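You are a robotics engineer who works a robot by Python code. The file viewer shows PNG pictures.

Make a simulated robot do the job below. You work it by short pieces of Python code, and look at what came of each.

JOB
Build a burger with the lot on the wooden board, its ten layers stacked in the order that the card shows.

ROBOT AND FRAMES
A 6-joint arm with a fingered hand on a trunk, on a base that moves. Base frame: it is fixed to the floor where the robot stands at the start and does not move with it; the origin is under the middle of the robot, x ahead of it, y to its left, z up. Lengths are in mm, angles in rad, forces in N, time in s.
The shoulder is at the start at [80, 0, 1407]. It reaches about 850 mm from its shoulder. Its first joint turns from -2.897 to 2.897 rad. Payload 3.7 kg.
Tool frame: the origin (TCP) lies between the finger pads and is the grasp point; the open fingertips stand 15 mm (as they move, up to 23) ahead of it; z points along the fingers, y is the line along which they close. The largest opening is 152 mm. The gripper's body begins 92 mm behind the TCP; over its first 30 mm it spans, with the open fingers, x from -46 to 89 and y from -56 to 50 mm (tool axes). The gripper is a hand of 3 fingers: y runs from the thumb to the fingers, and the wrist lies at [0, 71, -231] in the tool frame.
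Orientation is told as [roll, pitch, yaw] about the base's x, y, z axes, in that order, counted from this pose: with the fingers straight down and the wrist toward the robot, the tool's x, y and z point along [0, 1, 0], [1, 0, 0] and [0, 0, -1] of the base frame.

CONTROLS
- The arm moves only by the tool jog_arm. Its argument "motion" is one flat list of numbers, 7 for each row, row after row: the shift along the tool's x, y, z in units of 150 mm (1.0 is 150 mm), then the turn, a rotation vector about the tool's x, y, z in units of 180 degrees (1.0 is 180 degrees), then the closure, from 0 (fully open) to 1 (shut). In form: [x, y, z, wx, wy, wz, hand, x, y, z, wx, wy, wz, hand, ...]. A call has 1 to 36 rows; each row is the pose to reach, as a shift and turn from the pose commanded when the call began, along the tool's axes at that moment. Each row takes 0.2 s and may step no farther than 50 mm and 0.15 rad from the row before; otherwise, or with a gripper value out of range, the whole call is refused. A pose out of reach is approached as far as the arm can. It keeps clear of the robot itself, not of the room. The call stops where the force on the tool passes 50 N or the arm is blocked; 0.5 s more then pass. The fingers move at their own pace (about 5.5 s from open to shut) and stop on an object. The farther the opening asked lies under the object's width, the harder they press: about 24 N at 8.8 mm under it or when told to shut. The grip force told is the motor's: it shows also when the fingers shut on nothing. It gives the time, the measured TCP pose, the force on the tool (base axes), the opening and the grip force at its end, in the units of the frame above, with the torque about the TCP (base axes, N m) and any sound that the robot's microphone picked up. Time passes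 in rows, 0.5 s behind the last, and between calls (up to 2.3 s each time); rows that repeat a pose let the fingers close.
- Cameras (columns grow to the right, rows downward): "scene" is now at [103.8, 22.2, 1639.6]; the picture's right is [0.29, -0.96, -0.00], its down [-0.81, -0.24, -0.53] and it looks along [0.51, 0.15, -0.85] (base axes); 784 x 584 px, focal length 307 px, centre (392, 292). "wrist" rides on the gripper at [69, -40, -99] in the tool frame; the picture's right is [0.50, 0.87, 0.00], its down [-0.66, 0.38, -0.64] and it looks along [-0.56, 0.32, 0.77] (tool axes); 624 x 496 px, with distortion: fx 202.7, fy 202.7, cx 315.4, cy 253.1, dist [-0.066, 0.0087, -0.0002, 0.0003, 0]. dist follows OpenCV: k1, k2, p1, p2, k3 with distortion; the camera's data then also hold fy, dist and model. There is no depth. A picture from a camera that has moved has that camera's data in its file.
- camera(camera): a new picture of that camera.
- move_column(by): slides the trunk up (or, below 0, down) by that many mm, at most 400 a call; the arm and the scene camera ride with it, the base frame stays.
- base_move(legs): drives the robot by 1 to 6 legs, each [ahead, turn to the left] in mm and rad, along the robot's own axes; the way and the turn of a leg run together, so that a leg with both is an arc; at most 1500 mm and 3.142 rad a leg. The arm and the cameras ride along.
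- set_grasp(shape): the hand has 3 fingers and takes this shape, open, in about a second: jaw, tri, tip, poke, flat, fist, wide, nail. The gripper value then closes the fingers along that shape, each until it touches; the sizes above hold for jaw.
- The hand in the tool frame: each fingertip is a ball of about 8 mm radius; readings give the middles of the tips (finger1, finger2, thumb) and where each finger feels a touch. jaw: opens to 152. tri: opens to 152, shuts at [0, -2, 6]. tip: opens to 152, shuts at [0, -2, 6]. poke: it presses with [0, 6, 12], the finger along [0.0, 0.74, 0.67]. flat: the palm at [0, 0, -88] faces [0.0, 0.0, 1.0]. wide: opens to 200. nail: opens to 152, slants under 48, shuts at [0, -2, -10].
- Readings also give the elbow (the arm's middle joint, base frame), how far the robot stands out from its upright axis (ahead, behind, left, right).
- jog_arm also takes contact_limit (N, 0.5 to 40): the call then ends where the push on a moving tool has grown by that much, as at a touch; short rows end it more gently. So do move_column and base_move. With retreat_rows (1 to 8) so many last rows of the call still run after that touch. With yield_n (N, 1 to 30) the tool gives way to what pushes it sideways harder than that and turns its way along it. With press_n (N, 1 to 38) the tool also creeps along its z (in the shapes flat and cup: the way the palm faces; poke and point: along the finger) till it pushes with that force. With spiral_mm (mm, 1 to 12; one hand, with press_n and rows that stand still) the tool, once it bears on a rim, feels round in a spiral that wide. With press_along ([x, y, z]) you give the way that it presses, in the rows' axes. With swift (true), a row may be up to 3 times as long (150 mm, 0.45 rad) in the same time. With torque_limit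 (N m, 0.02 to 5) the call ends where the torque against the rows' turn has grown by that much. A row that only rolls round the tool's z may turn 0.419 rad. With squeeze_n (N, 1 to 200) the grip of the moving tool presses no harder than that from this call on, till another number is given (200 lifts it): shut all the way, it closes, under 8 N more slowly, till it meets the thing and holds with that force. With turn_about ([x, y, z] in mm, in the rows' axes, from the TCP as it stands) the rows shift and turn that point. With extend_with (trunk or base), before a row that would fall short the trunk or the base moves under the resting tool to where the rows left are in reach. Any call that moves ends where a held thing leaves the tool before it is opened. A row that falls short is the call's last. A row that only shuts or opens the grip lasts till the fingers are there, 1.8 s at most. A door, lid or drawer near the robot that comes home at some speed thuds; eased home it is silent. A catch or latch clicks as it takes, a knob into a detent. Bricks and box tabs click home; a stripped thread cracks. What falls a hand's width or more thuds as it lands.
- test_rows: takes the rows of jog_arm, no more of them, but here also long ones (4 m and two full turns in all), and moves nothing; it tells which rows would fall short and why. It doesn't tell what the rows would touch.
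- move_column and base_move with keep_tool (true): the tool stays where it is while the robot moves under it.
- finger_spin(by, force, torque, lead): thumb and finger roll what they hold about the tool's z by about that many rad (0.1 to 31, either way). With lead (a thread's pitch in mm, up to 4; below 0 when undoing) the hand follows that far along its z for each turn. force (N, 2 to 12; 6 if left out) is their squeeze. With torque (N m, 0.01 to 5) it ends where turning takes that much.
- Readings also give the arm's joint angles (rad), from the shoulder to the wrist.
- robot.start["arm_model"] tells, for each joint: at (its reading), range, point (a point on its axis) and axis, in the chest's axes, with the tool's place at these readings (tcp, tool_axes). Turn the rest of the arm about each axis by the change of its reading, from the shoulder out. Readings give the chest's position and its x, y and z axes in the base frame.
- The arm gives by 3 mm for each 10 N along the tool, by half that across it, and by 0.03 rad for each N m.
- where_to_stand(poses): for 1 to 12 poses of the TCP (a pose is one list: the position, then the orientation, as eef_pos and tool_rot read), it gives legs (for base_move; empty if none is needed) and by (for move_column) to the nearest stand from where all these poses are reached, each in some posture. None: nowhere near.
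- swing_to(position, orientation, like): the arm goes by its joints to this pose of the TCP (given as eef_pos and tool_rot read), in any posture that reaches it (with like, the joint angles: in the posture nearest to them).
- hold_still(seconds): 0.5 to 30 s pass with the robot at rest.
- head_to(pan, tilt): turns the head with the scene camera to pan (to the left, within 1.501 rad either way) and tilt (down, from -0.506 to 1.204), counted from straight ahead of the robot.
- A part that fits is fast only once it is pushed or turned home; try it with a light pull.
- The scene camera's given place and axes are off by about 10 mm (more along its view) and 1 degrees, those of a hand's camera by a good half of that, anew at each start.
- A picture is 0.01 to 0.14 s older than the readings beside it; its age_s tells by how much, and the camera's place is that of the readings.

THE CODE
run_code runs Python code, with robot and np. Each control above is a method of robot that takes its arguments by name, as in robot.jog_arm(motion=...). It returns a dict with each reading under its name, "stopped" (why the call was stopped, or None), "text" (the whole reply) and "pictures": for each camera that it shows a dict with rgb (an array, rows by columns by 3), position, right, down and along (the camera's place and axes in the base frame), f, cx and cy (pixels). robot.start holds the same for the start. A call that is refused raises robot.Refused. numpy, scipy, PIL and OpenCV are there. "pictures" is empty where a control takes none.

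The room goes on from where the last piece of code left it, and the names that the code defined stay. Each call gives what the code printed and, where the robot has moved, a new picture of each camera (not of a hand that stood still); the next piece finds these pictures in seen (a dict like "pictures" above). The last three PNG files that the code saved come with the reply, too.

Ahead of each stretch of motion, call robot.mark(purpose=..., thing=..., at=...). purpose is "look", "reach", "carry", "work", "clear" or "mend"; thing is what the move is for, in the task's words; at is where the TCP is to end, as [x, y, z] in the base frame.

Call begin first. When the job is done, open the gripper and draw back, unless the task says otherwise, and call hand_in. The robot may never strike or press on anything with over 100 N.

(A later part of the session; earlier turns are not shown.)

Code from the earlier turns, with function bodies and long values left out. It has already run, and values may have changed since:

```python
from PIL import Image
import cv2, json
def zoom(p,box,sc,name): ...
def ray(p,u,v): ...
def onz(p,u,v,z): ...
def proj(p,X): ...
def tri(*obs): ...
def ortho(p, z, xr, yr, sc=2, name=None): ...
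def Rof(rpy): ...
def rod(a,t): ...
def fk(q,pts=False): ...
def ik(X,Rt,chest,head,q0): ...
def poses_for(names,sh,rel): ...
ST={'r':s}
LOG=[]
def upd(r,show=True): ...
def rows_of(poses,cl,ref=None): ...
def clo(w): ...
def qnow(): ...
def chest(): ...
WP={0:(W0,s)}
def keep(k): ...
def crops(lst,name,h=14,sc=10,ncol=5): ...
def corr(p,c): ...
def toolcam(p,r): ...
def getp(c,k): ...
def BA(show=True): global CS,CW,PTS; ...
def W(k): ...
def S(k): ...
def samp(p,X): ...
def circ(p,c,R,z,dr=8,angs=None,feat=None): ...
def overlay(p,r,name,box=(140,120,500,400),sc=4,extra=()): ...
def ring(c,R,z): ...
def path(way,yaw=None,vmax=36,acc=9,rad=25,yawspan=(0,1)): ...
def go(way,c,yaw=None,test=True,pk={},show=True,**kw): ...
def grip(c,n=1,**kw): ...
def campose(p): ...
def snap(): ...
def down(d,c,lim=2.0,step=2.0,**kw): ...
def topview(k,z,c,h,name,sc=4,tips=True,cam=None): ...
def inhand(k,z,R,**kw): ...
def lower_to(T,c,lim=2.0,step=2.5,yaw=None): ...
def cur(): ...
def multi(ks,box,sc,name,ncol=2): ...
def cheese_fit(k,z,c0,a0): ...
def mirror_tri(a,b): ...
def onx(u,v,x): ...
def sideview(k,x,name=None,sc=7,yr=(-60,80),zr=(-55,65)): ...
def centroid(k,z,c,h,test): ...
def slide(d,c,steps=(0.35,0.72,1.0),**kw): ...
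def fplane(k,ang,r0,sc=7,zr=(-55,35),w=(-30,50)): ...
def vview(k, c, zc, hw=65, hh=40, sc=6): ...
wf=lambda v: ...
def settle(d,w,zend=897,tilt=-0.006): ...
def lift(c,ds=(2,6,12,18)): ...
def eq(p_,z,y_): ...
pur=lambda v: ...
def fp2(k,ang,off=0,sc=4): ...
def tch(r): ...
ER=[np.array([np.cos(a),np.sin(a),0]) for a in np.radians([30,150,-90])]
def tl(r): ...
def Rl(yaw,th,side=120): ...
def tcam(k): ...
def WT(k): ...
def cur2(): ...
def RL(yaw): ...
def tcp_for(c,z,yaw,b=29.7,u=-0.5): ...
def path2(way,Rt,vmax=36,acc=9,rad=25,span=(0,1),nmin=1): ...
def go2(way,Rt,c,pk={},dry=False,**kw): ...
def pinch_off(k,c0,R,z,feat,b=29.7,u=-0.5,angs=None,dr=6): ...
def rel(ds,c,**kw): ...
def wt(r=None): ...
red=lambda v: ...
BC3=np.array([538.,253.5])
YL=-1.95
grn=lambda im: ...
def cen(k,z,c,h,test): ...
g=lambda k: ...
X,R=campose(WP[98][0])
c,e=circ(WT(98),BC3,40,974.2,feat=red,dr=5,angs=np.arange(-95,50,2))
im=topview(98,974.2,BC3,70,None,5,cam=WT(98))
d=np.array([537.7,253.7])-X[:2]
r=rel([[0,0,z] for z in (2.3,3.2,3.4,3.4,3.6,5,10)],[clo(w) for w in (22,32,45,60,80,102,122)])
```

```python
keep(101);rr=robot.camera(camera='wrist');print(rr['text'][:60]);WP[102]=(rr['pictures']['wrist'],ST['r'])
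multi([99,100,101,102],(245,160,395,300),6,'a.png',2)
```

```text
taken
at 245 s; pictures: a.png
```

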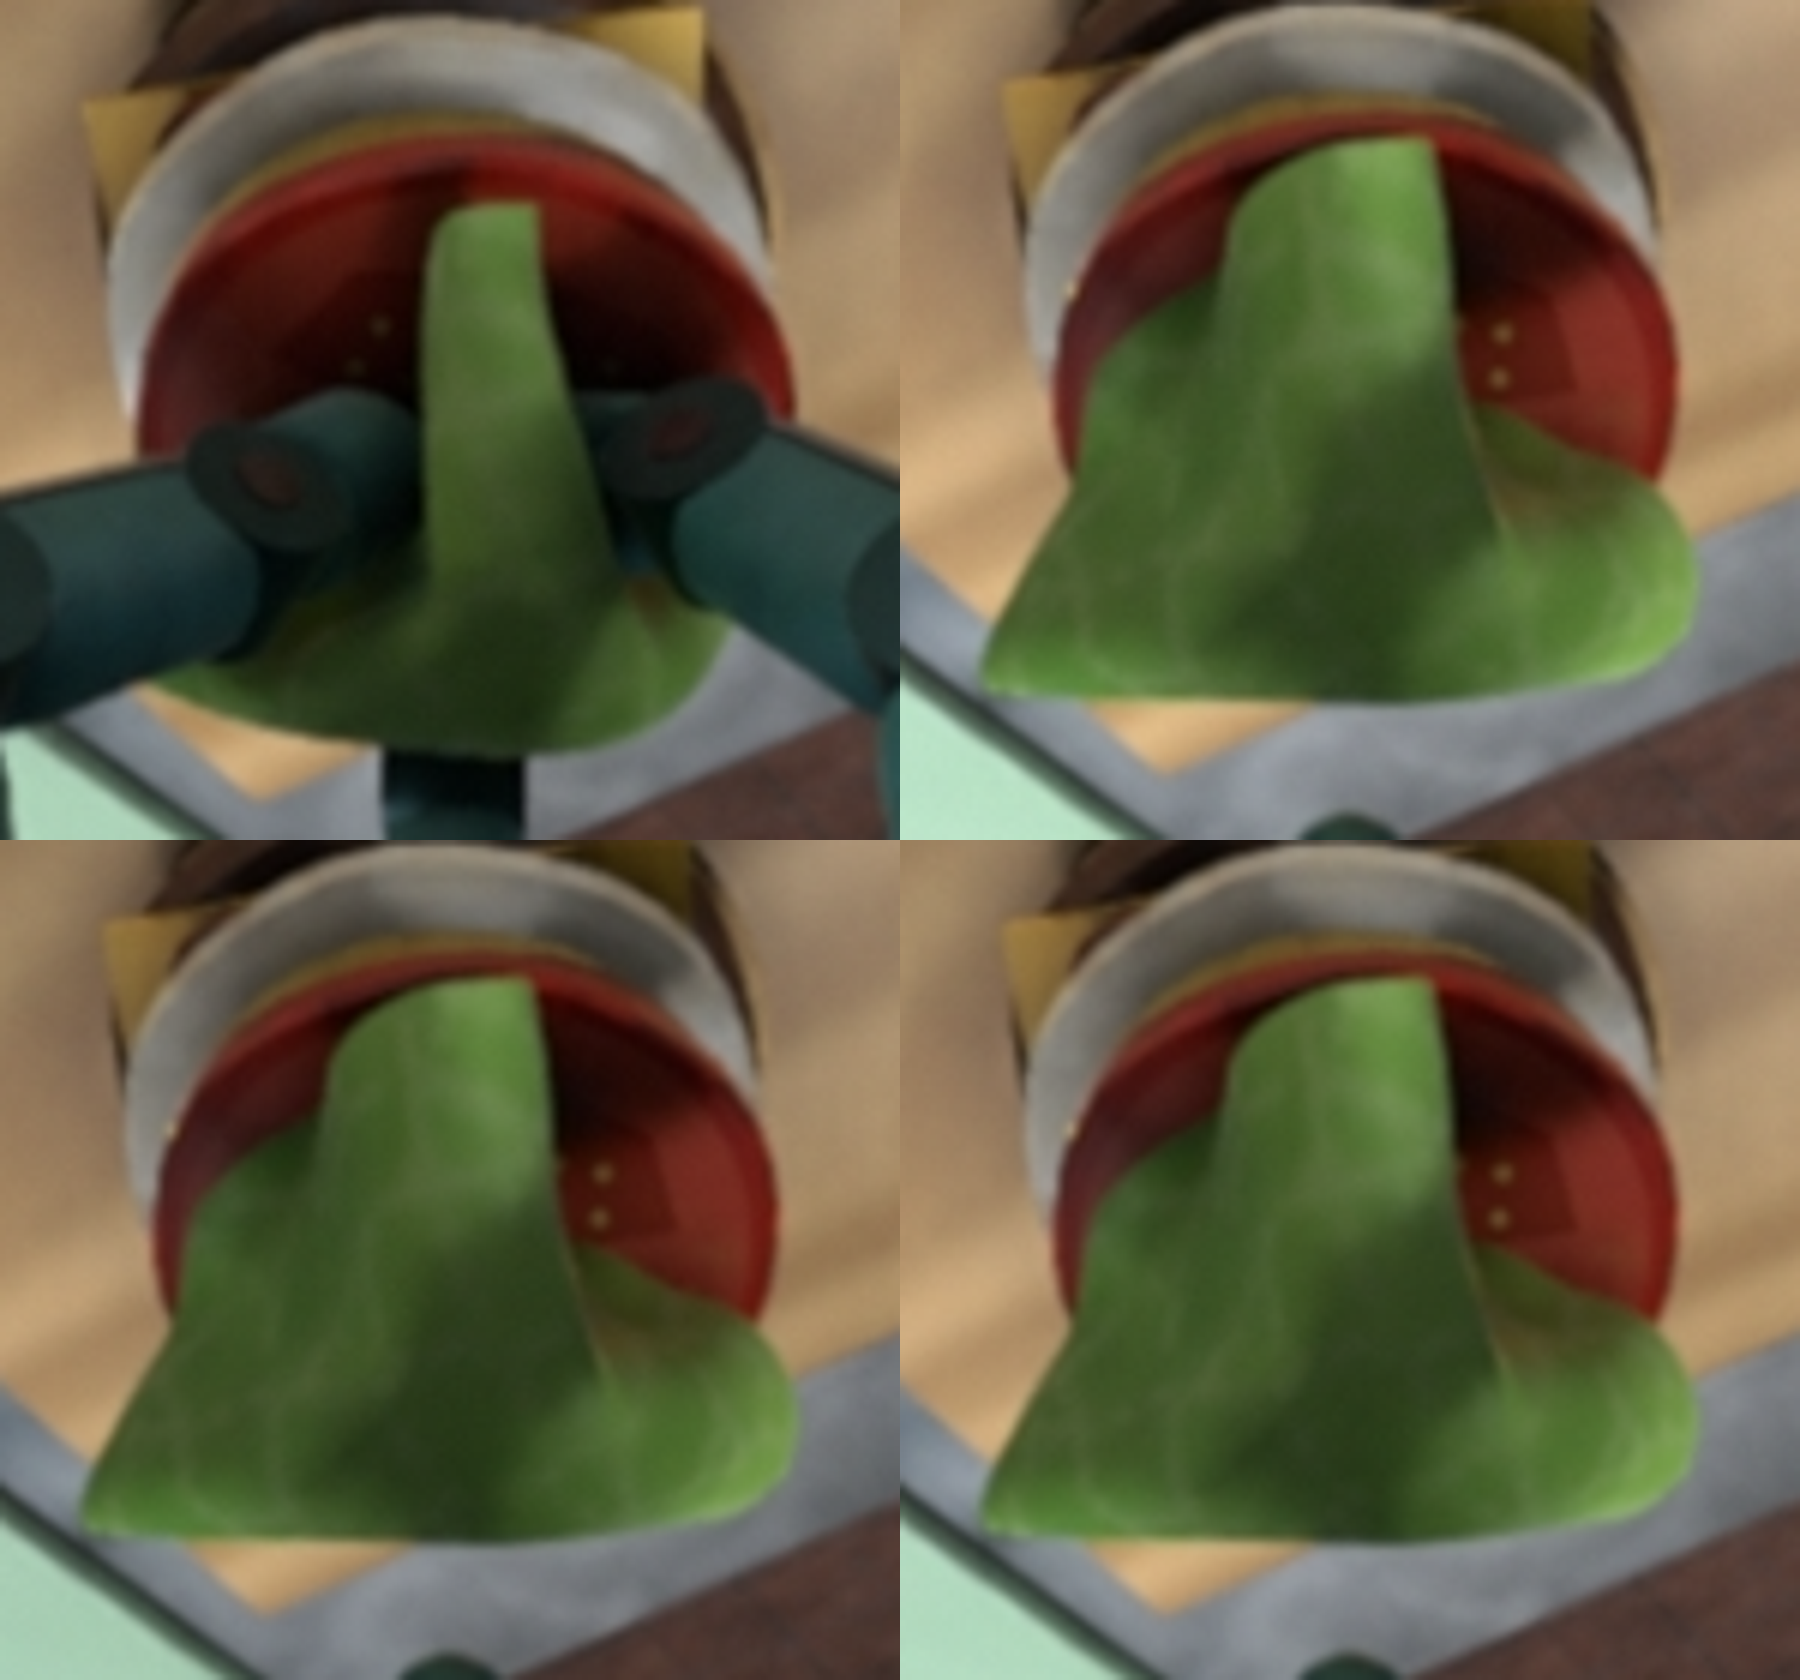

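```python
robot.mark(purpose='mend',thing='lettuce',at=[539,253,996])
upd(robot.hold_still(seconds=2))
WP[103]=(snap(),ST['r']);multi([102,103],(245,160,395,300),6,'a.png',2)
```

```text
{'t': 246.7, 'stopped': None, 'eef_pos': [539.6, 254.1, 995.5], 'tool_rot': [0.0, 0.003, -2.501], 'ft_force': [0.0, 0.0, 0.3], 'torque': [0.0, -0.03, 0.03], 'width': 121.5, 'grip_force': 0.1, 'fingertips': [[59.0, 34.1, 6.1], [-60.4, 34.5, 6.5], [0.0, -69.0, 6.8]], 'joint angles': [1.408, 0.049, 0.0, 2.302, 0.452, -1.766, 2.639], 'chest position': [202.2, 156.7, 1407.3]}
   ['mean force: [0.1, -0.07, -0.23]']
at 247 s; pictures: scene, wrist, a.png
```

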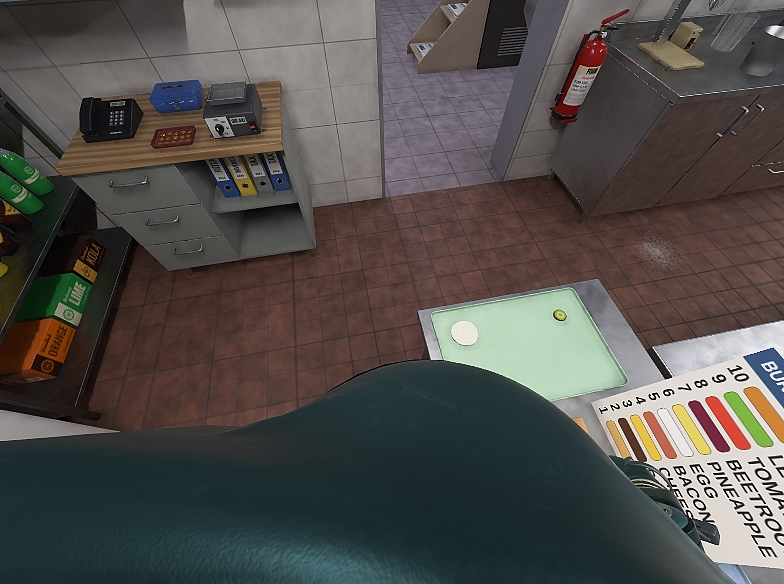

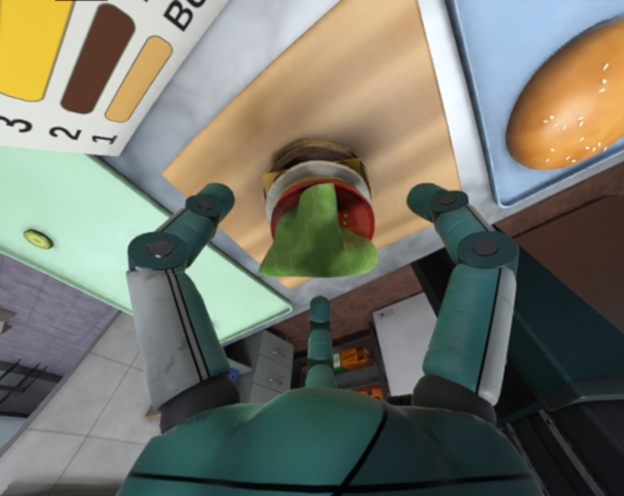

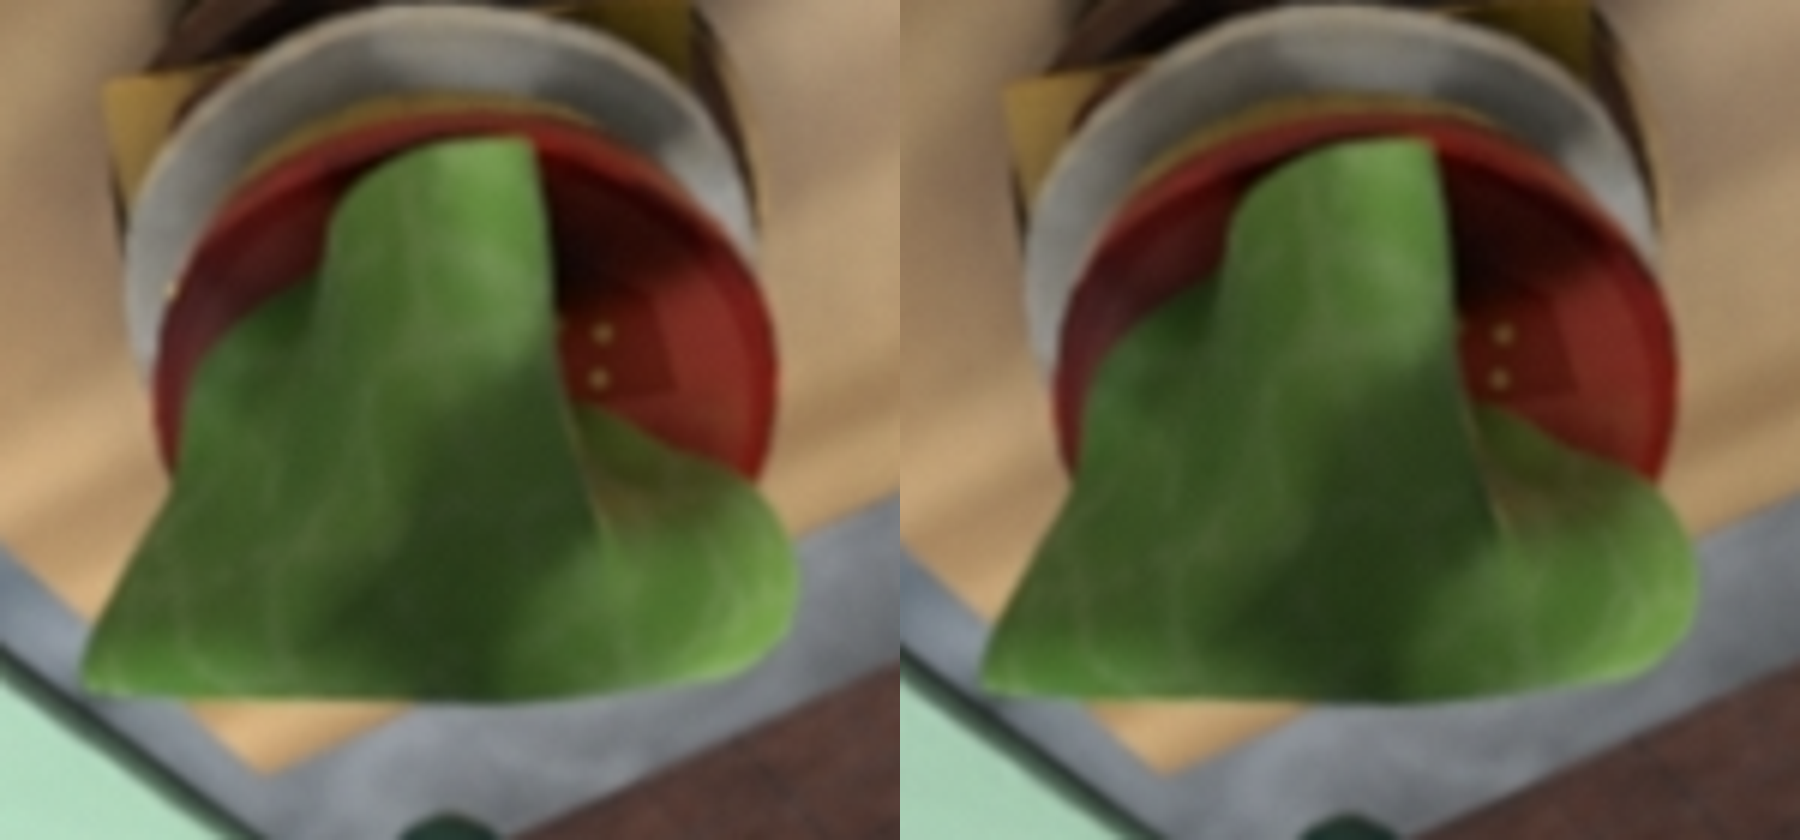

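```python
SC=np.array([537.,253])
robot.mark(purpose='mend',thing='lettuce',at=[539,233,1024])
go2([[539,252,1018],[539,233,1024]],Rof([0,0,-2.68]),clo(80),pk=dict(vmax=9,acc=4,rad=12,span=(0.3,1)))
WP[104]=(snap(),ST['r']);multi([103,104],(235,145,395,295),6,'a.png',2)
```

```text
{'t': 248.3, 'stopped': None, 'eef_pos': [539.5, 233.2, 1025.2], 'tool_rot': [0.003, -0.002, -2.68], 'ft_force': [0.5, 0.7, -0.1], 'torque': [0.0, -0.01, -0.01], 'width': 76.3, 'grip_force': 0.1, 'fingertips': [[38.7, 23.0, 5.8], [-39.0, 22.6, 6.3], [-0.1, -48.1, 6.5]], 'joint angles': [1.442, 0.096, 0.0, 2.384, 0.37, -1.85, 2.782], 'chest position': [202.1, 156.8, 1407.3]}
   ["joints allow a turn about the tool's z of: [0.175, -0.349]"]
  at [ 539.1  232.7 1025.7]
at 248 s; pictures: scene, wrist, a.png
```

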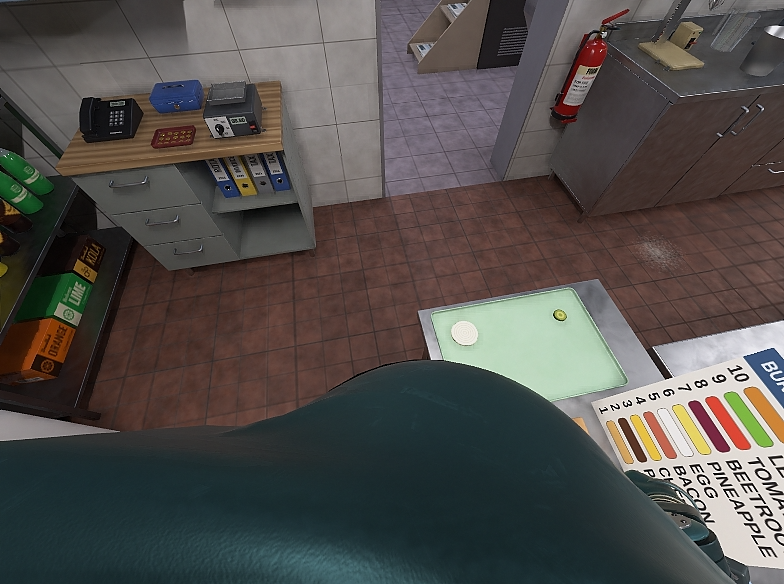

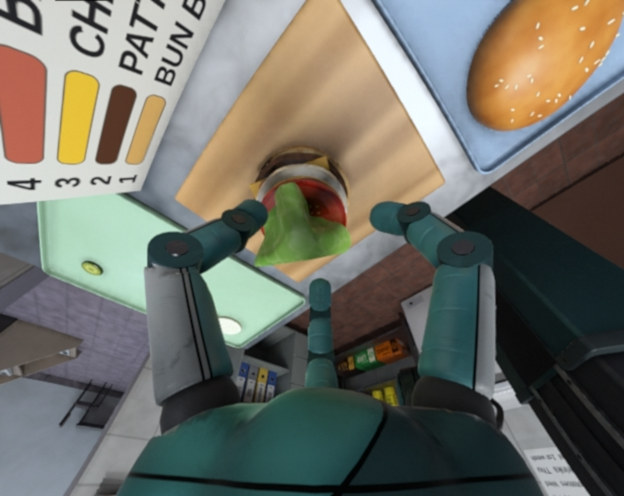

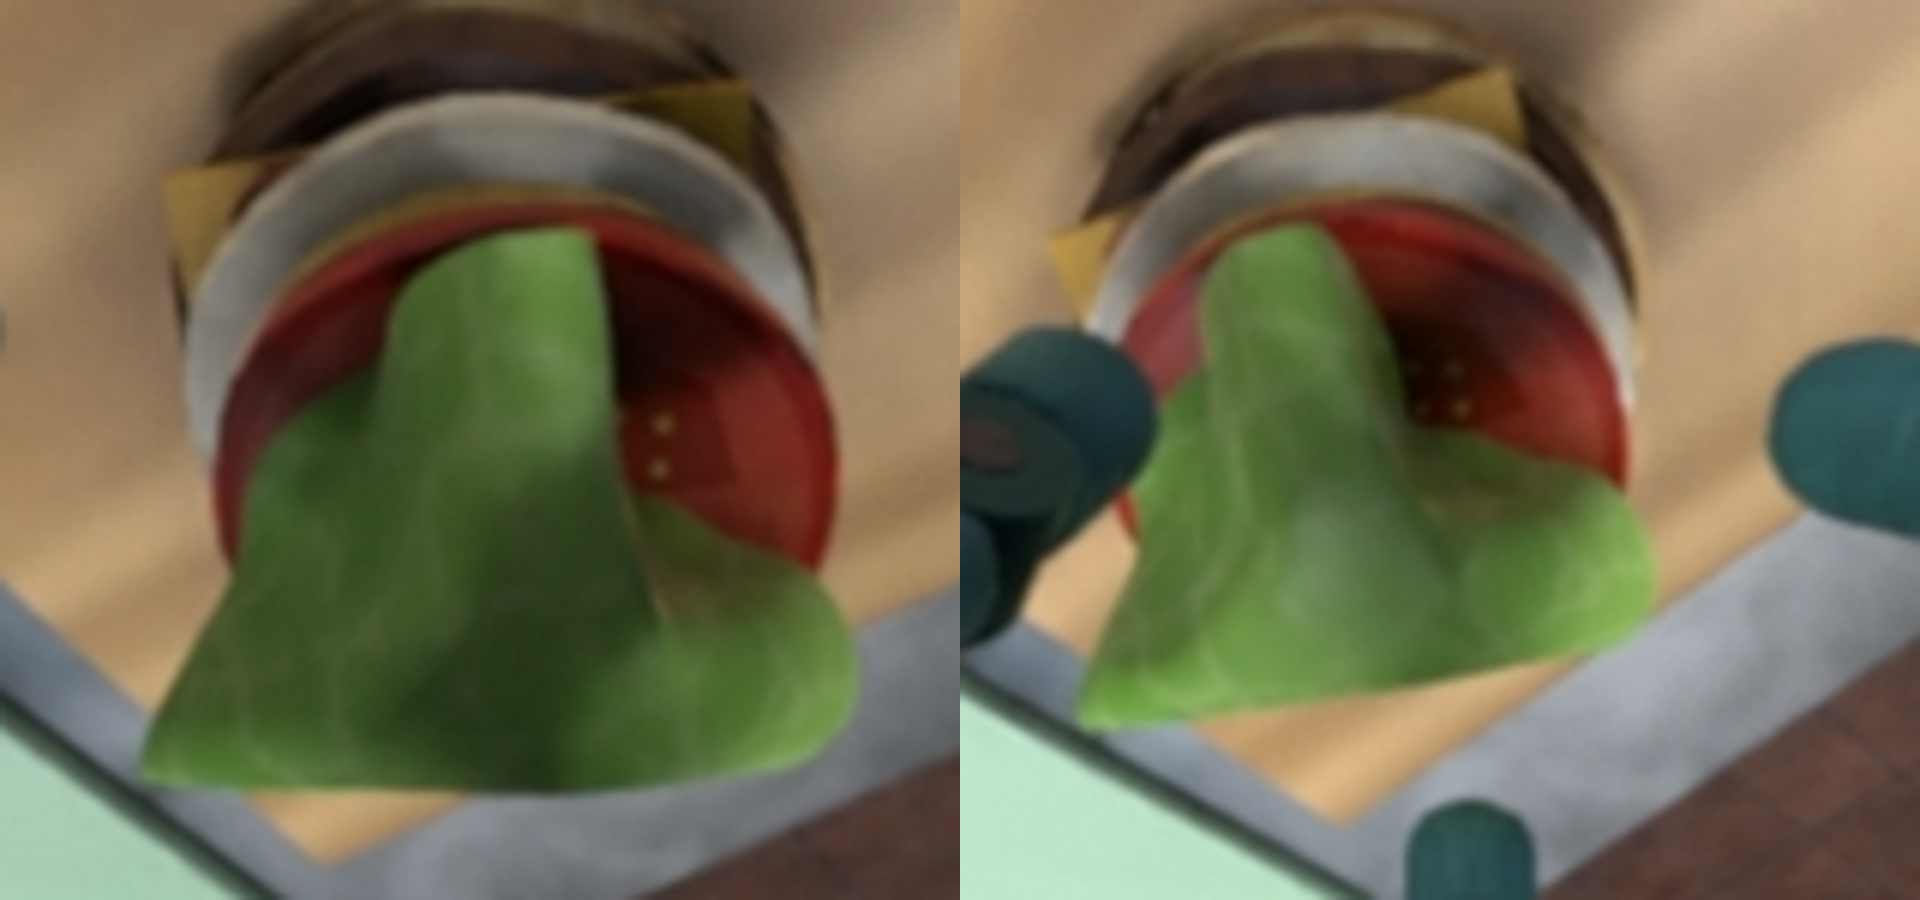

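```python
def T2(a,b):
    return tri([(WT(103),a[0]/6+235,a[1]/6+145),(WT(104),(b[0]-960)/6+235,b[1]/6+145)])
try:
    for n,a,b in (('seed',(663,423),(1452,370)),('seed',(660,468),(1461,408)),('leftfar',(143,768),(1080,718)),('near',(585,232),(1315,225)),('rightfar',(858,690),(1655,570)),('cheese',(745,82),(1505,68)),('cheese',(165,178),(1050,238))):
        print(n,T2(a,b))
except Exception as e: print(e)
from scipy.ndimage import gaussian_filter
zs=np.arange(965,1025,1.5);sc_=[]
for z in zs:
    A=[ortho(WT(k),z,(SC[0]-60,SC[0]+60),(SC[1]-60,SC[1]+60),3).astype(float) for k in (103,104)]
    mk=grn(A[0])&grn(A[1])
    A=[np.log(a.sum(2)+30) for a in A];A=[gaussian_filter(a,1.2)-gaussian_filter(a,5) for a in A]
    n=gaussian_filter(A[0]*A[1],9)/np.sqrt(gaussian_filter(A[0]**2,9)*gaussian_filter(A[1]**2,9)+1e-12)
    sc_.append(np.where(mk,n,-1))
sc_=np.array(sc_);H=zs[sc_.argmax(0)];Q=sc_.max(0)
print('      '+' '.join('%4d'%(60-j/3) for j in range(15,350,21)))
for i in range(15,350,21): print('%4d: '%(60-i/3)+' '.join('%4.0f'%(H[i,j]-973) if Q[i,j]>0.6 else '   .' for j in range(15,350,21)))
Image.fromarray(np.vstack([np.hstack([topview(k,z,SC,60,None,4,cam=WT(k),tips=(k==104)) for z in (973,990,1003)]) for k in (103,104)])).save('c.png')
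```

```text
not enough values to unpack (expected 3, got 2)
        55   48   41   34   27   20   13    6   -1   -8  -15  -22  -29  -36  -43  -50
  55:    .    .    .    .    .    .    .    .    .    .    .   -8    .    .    .    .
  48:    .    .    .    .    .    .    .    .    .    .    .    .    .    .    .    .
  41:    .    .    .    .    .    .    .    .    .   18   20   16    .    .    .    .
  34:    .    .    .    .    .    .    .    .    .    .   13   13    .    .    .    .
  27:    .    .    .    .    .    .    .    8   30    .   12   12    4    .    .    .
  20:    .    .    .    .    .    .    .    .    .   37    8    8    4    .    .    .
  13:    .    .    .    6    7    .    .    .    .    .    .    6    .    .    .    .
   6:    .    .   18    8   31    .    .    .    .    .    .    2    .    .    .    .
  -1:    .   25   28   28    .    .    .    .    .    .    .    1    2    .    .    .
  -8:    .    .   22   26   28   28   31   32   34   34   36    2    1    .    .    .
 -15:    .    .    .   24   26   28   28   30   31   31    .    .    1    1    .    .
 -22:    .    .    .    .    .    .    .    .   26   28    .    .    .    .    .    .
 -29:    .    .    .    .    .    .    .    .    .    .    .    .    .    .    .    .
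 -36:    .    .    .    .    .    .    .    .    .    .    .    .    .    .    .    .
 -43:    .    .    .    .    .    .    .    .    .    .    7    8    .    .    .    .
 -50:    .    .    .    .    .    .    .    .    .    .    .    .    .    .    .    .
at 248 s; pictures: c.png
```

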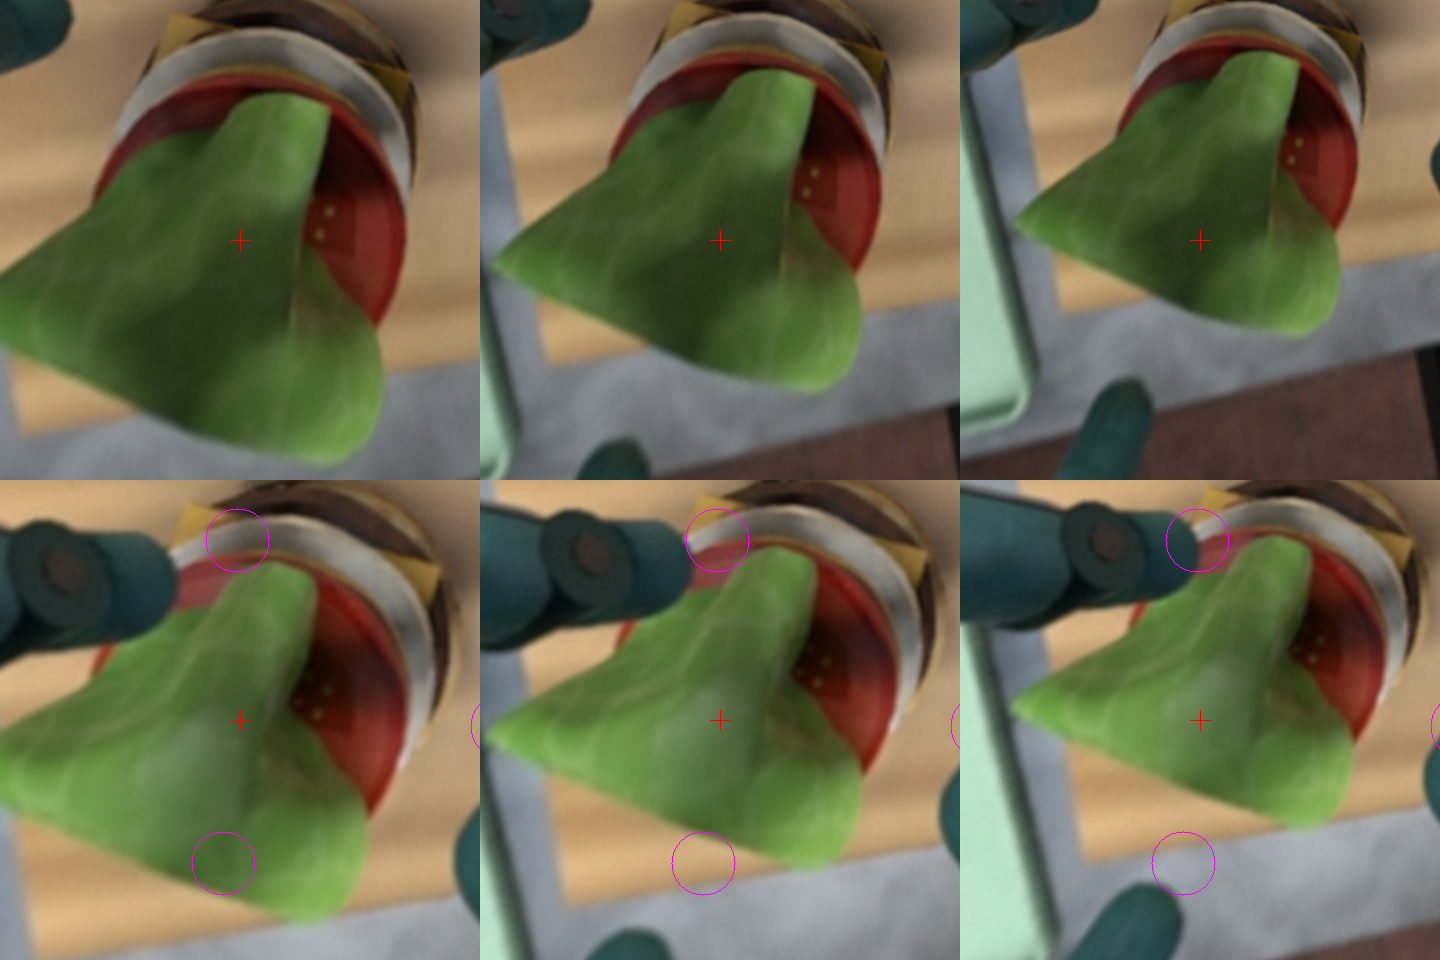

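```python
def f1_to(xy,h,yaw,r=45):
    Rt=Rof([0,0,yaw]);return np.r_[SC+np.array(xy),973+h]-Rt@(r*ER[0]+[0,0,6])
yw=-2.6;T=f1_to((1,-8),33,yw)
robot.mark(purpose='mend',thing='lettuce',at=[float(v) for v in T])
go2([f1_to((3,-30),28,yw),f1_to((2,-20),29,yw),T],Rof([0,0,yw]),clo(77),pk=dict(vmax=9,acc=3,rad=10,span=(0,0.6)));wt()
WP[105]=(snap(),ST['r']);multi([104,105],(235,145,415,295),5,'a.png',2)
Image.fromarray(np.hstack([topview(k,985,SC,70,None,4,cam=WT(k)) for k in (103,104,105)])).save('c.png')
```

```text
{'t': 250.5, 'stopped': None, 'eef_pos': [537.6, 290.3, 1011.8], 'tool_rot': [-0.004, -0.003, -2.602], 'ft_force': [-0.1, -0.4, 0.3], 'torque': [-0.02, 0.04, -0.01], 'width': 77.7, 'grip_force': 0.0, 'fingertips': [[41.3, 24.0, 6.7], [-41.3, 24.1, 6.1], [-0.8, -47.6, 6.5]], 'joint angles': [1.243, 0.07, 0.0, 2.353, 0.295, -1.772, 2.841], 'chest position': [202.2, 156.7, 1407.3]}
   ["joints allow a turn about the tool's z of: [0.175, -0.698]"]
  at [ 537.4  289.8 1012.3]
   mid [ 538.   242.  1005.5] touch None
   mid [ 495.5  312.8 1006.4] touch None
   mid [ 577.8  314.9 1005.7] touch None
at 251 s; pictures: scene, wrist, a.png, c.png
```

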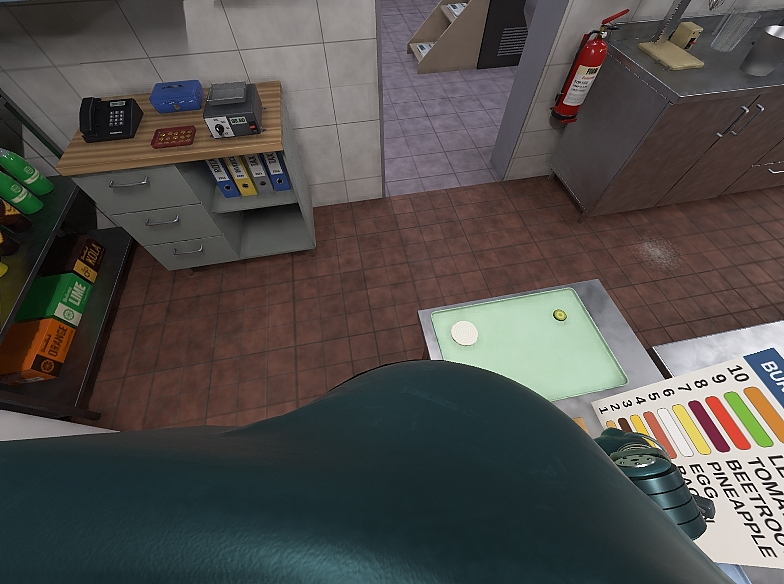

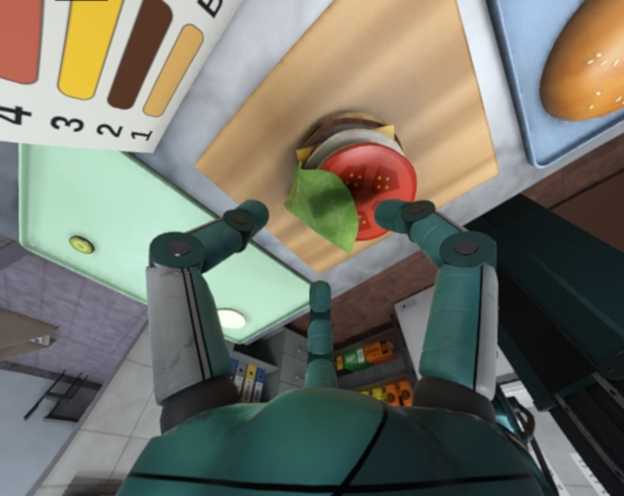

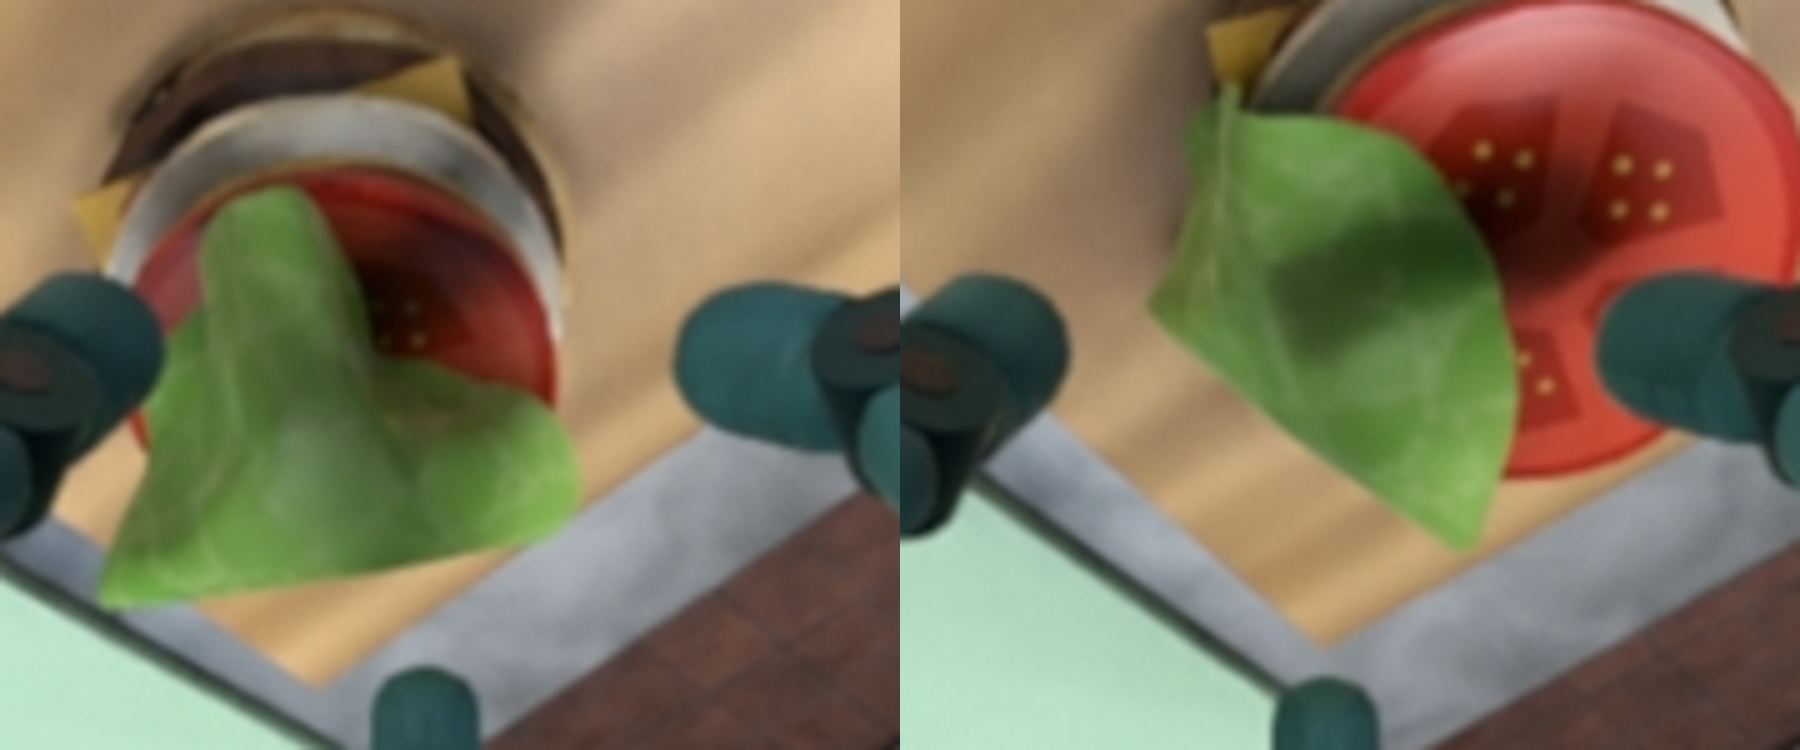

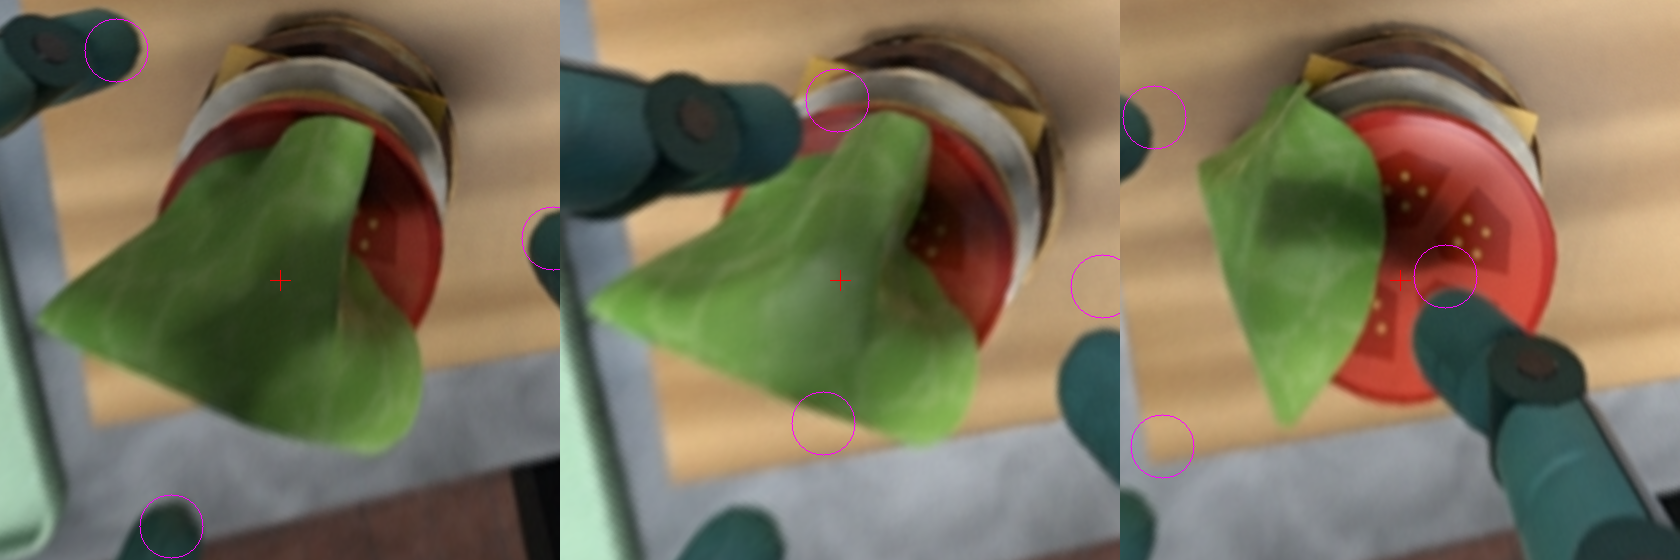

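```python
keep(106);rr=robot.camera(camera='wrist');WP[107]=(rr['pictures']['wrist'],ST['r'])
print([WP[k][0].get('age_s') for k in (105,106,107)])
multi([105,106,107],(270,130,400,270),5,'a.png',3)
topview(107,975,SC+[0,20],80,'c.png',5,cam=WT(107));print(WT(107)['position']-np.r_[SC,973]);print(circ(WT(107),SC,40,973.5,feat=red,dr=5,angs=np.arange(-130,10,2)))
```

```text
[0.031, 0.033, 0.032]
[ 77.21066598  -3.64464931 145.97551942]
(array([535.9, 252.9,  41.5]), 0.25)
at 251 s; pictures: a.png, c.png
```

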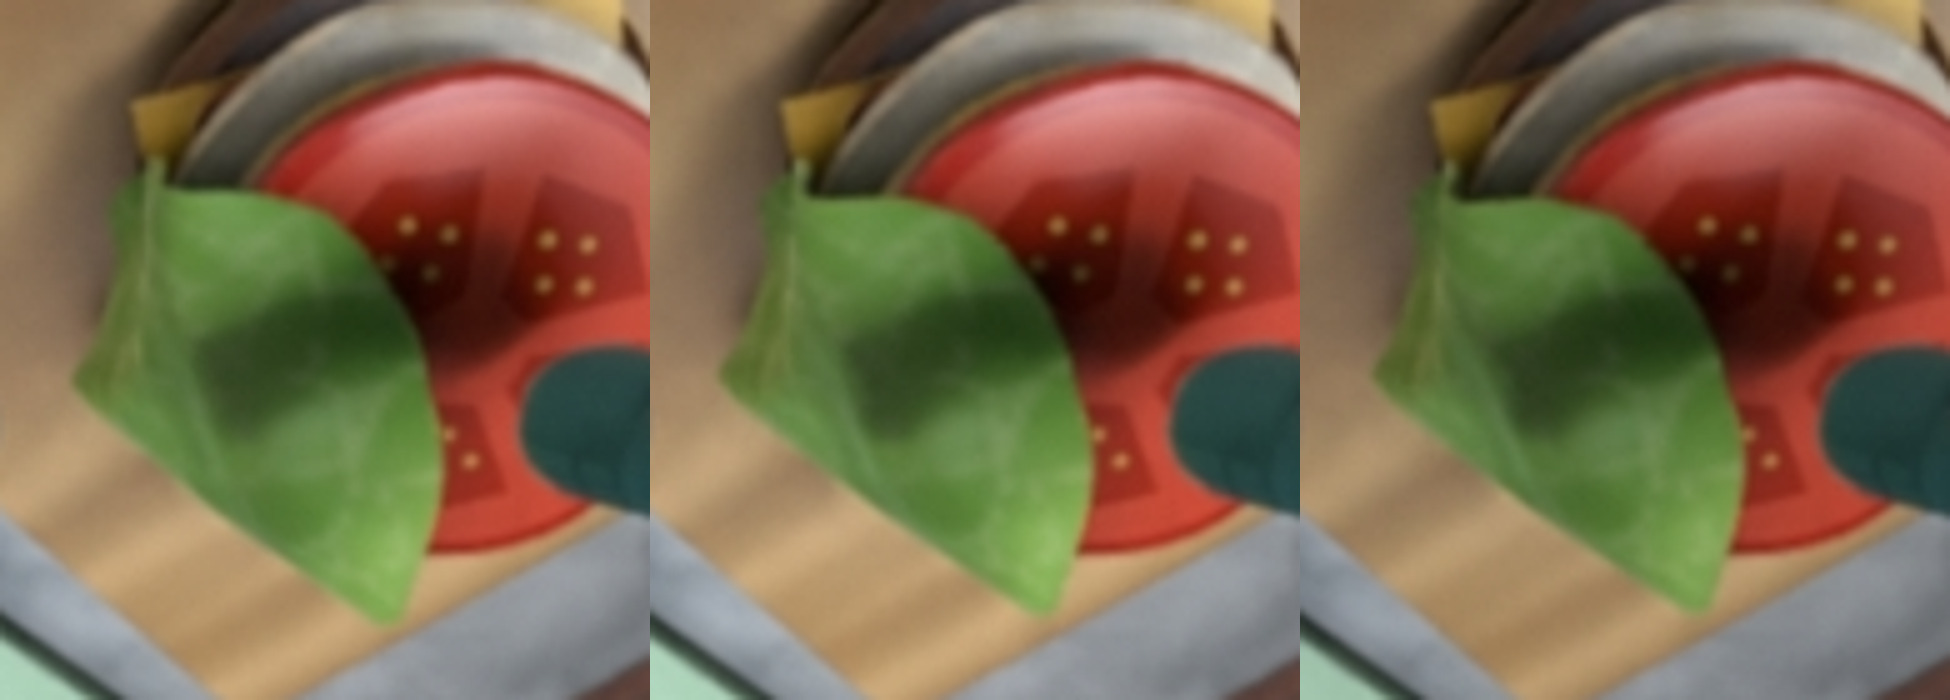

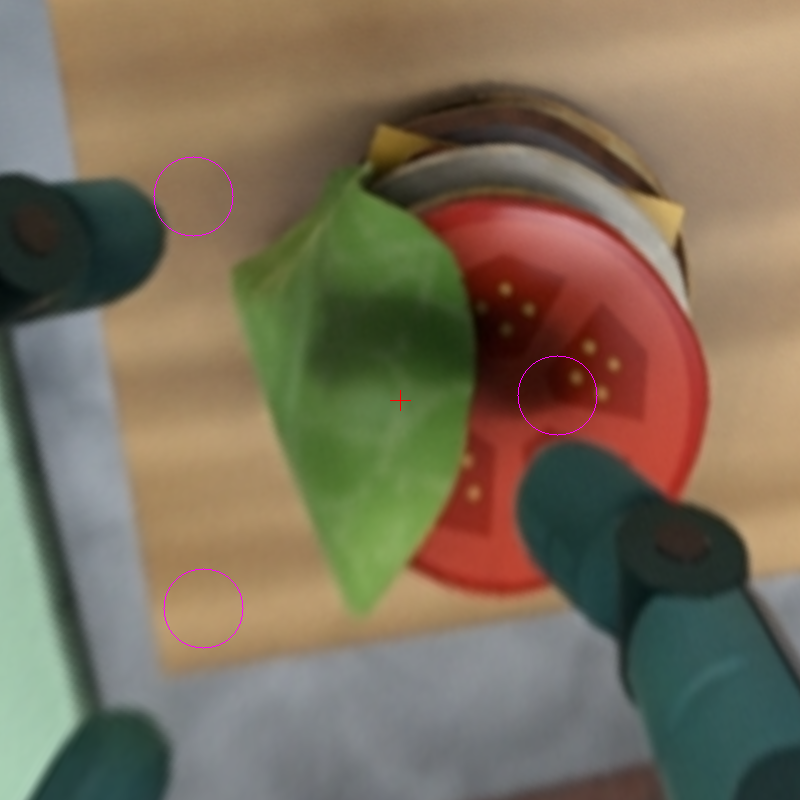

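```python
multi([14,15,16,17,18,19,20,21,22],(220,160,420,310),3,'a.png',3)
for r_ in LOG:
    if 35<r_['t']<60: print(tl(r_),r_['eef_pos'][:2],r_['ft_force'])
```

```text
37.2 jaw w39 g0.0 z901.6 F0.4 | r28.0 z5.9 | r27.9 z6.1 | r29.1 z5.3 [409.3, 467.8] [-0.3, 0.2, 0.4]
40.3 jaw w0 g5.2 z903.3 F3.3 | r9.9 z7.8 | r16.0 z4.1 | r3.0 z7.3 [410.7, 467.4] [2.3, -0.3, 3.3]
42.4 jaw w50 g0.1 z901.9 F0.6 | r32.4 z5.7 | r31.7 z6.3 | r31.7 z5.7 [396.0, 470.3] [0.3, 0.0, 0.6]
43.8 jaw w48 g0.1 z900.3 F8.8 | r32.4 z5.7 | r31.7 z6.3 | r30.7 z5.4 [395.5, 471.4] [-1.0, -0.8, 8.8]
45.0 jaw w28 g15.3 z899.3 F0.3 | r15.3 z3.4 | r16.8 z4.4 | r19.1 z4.4 [395.9, 472.7] [0.3, 0.5, 0.3]
47.2 jaw w49 g0.1 z900.8 F10.2 | r33.7 z5.7 | r32.2 z6.4 | r32.2 z5.9 [400.1, 458.3] [0.4, 0.2, 10.2]
50.0 jaw w30 g0.0 z903.3 F6.6 | r23.4 z7.1 | r25.7 z7.4 | r24.8 z7.3 [401.2, 458.7] [1.4, -3.3, 6.6]
52.7 jaw w100 g0.0 z900.1 F-0.2 | r58.0 z5.9 | r57.7 z7.7 | r58.3 z6.1 [394.5, 473.6] [0.1, 0.7, -0.2]
53.4 jaw w100 g0.1 z901.3 F0.2 | r58.0 z5.9 | r57.7 z7.7 | r58.3 z6.1 [394.1, 479.0] [0.4, -0.4, 0.2]
56.5 jaw w66 g2.2 z899.9 F2.4 | r37.9 z5.7 (-1.4 -0.9 9.6) | r38.3 z4.9 | r41.7 z6.7 (2.8 0.5 8.5) [393.0, 480.2] [0.7, 0.3, 2.4]
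59.3 jaw w45 g3.9 z898.5 F2.0 | r25.8 z3.9 | r26.0 z5.1 | r29.0 z4.6 (2.3 0.2 9.4) [392.2, 479.7] [0.0, 1.2, 2.0]
at 251 s; pictures: a.png
```

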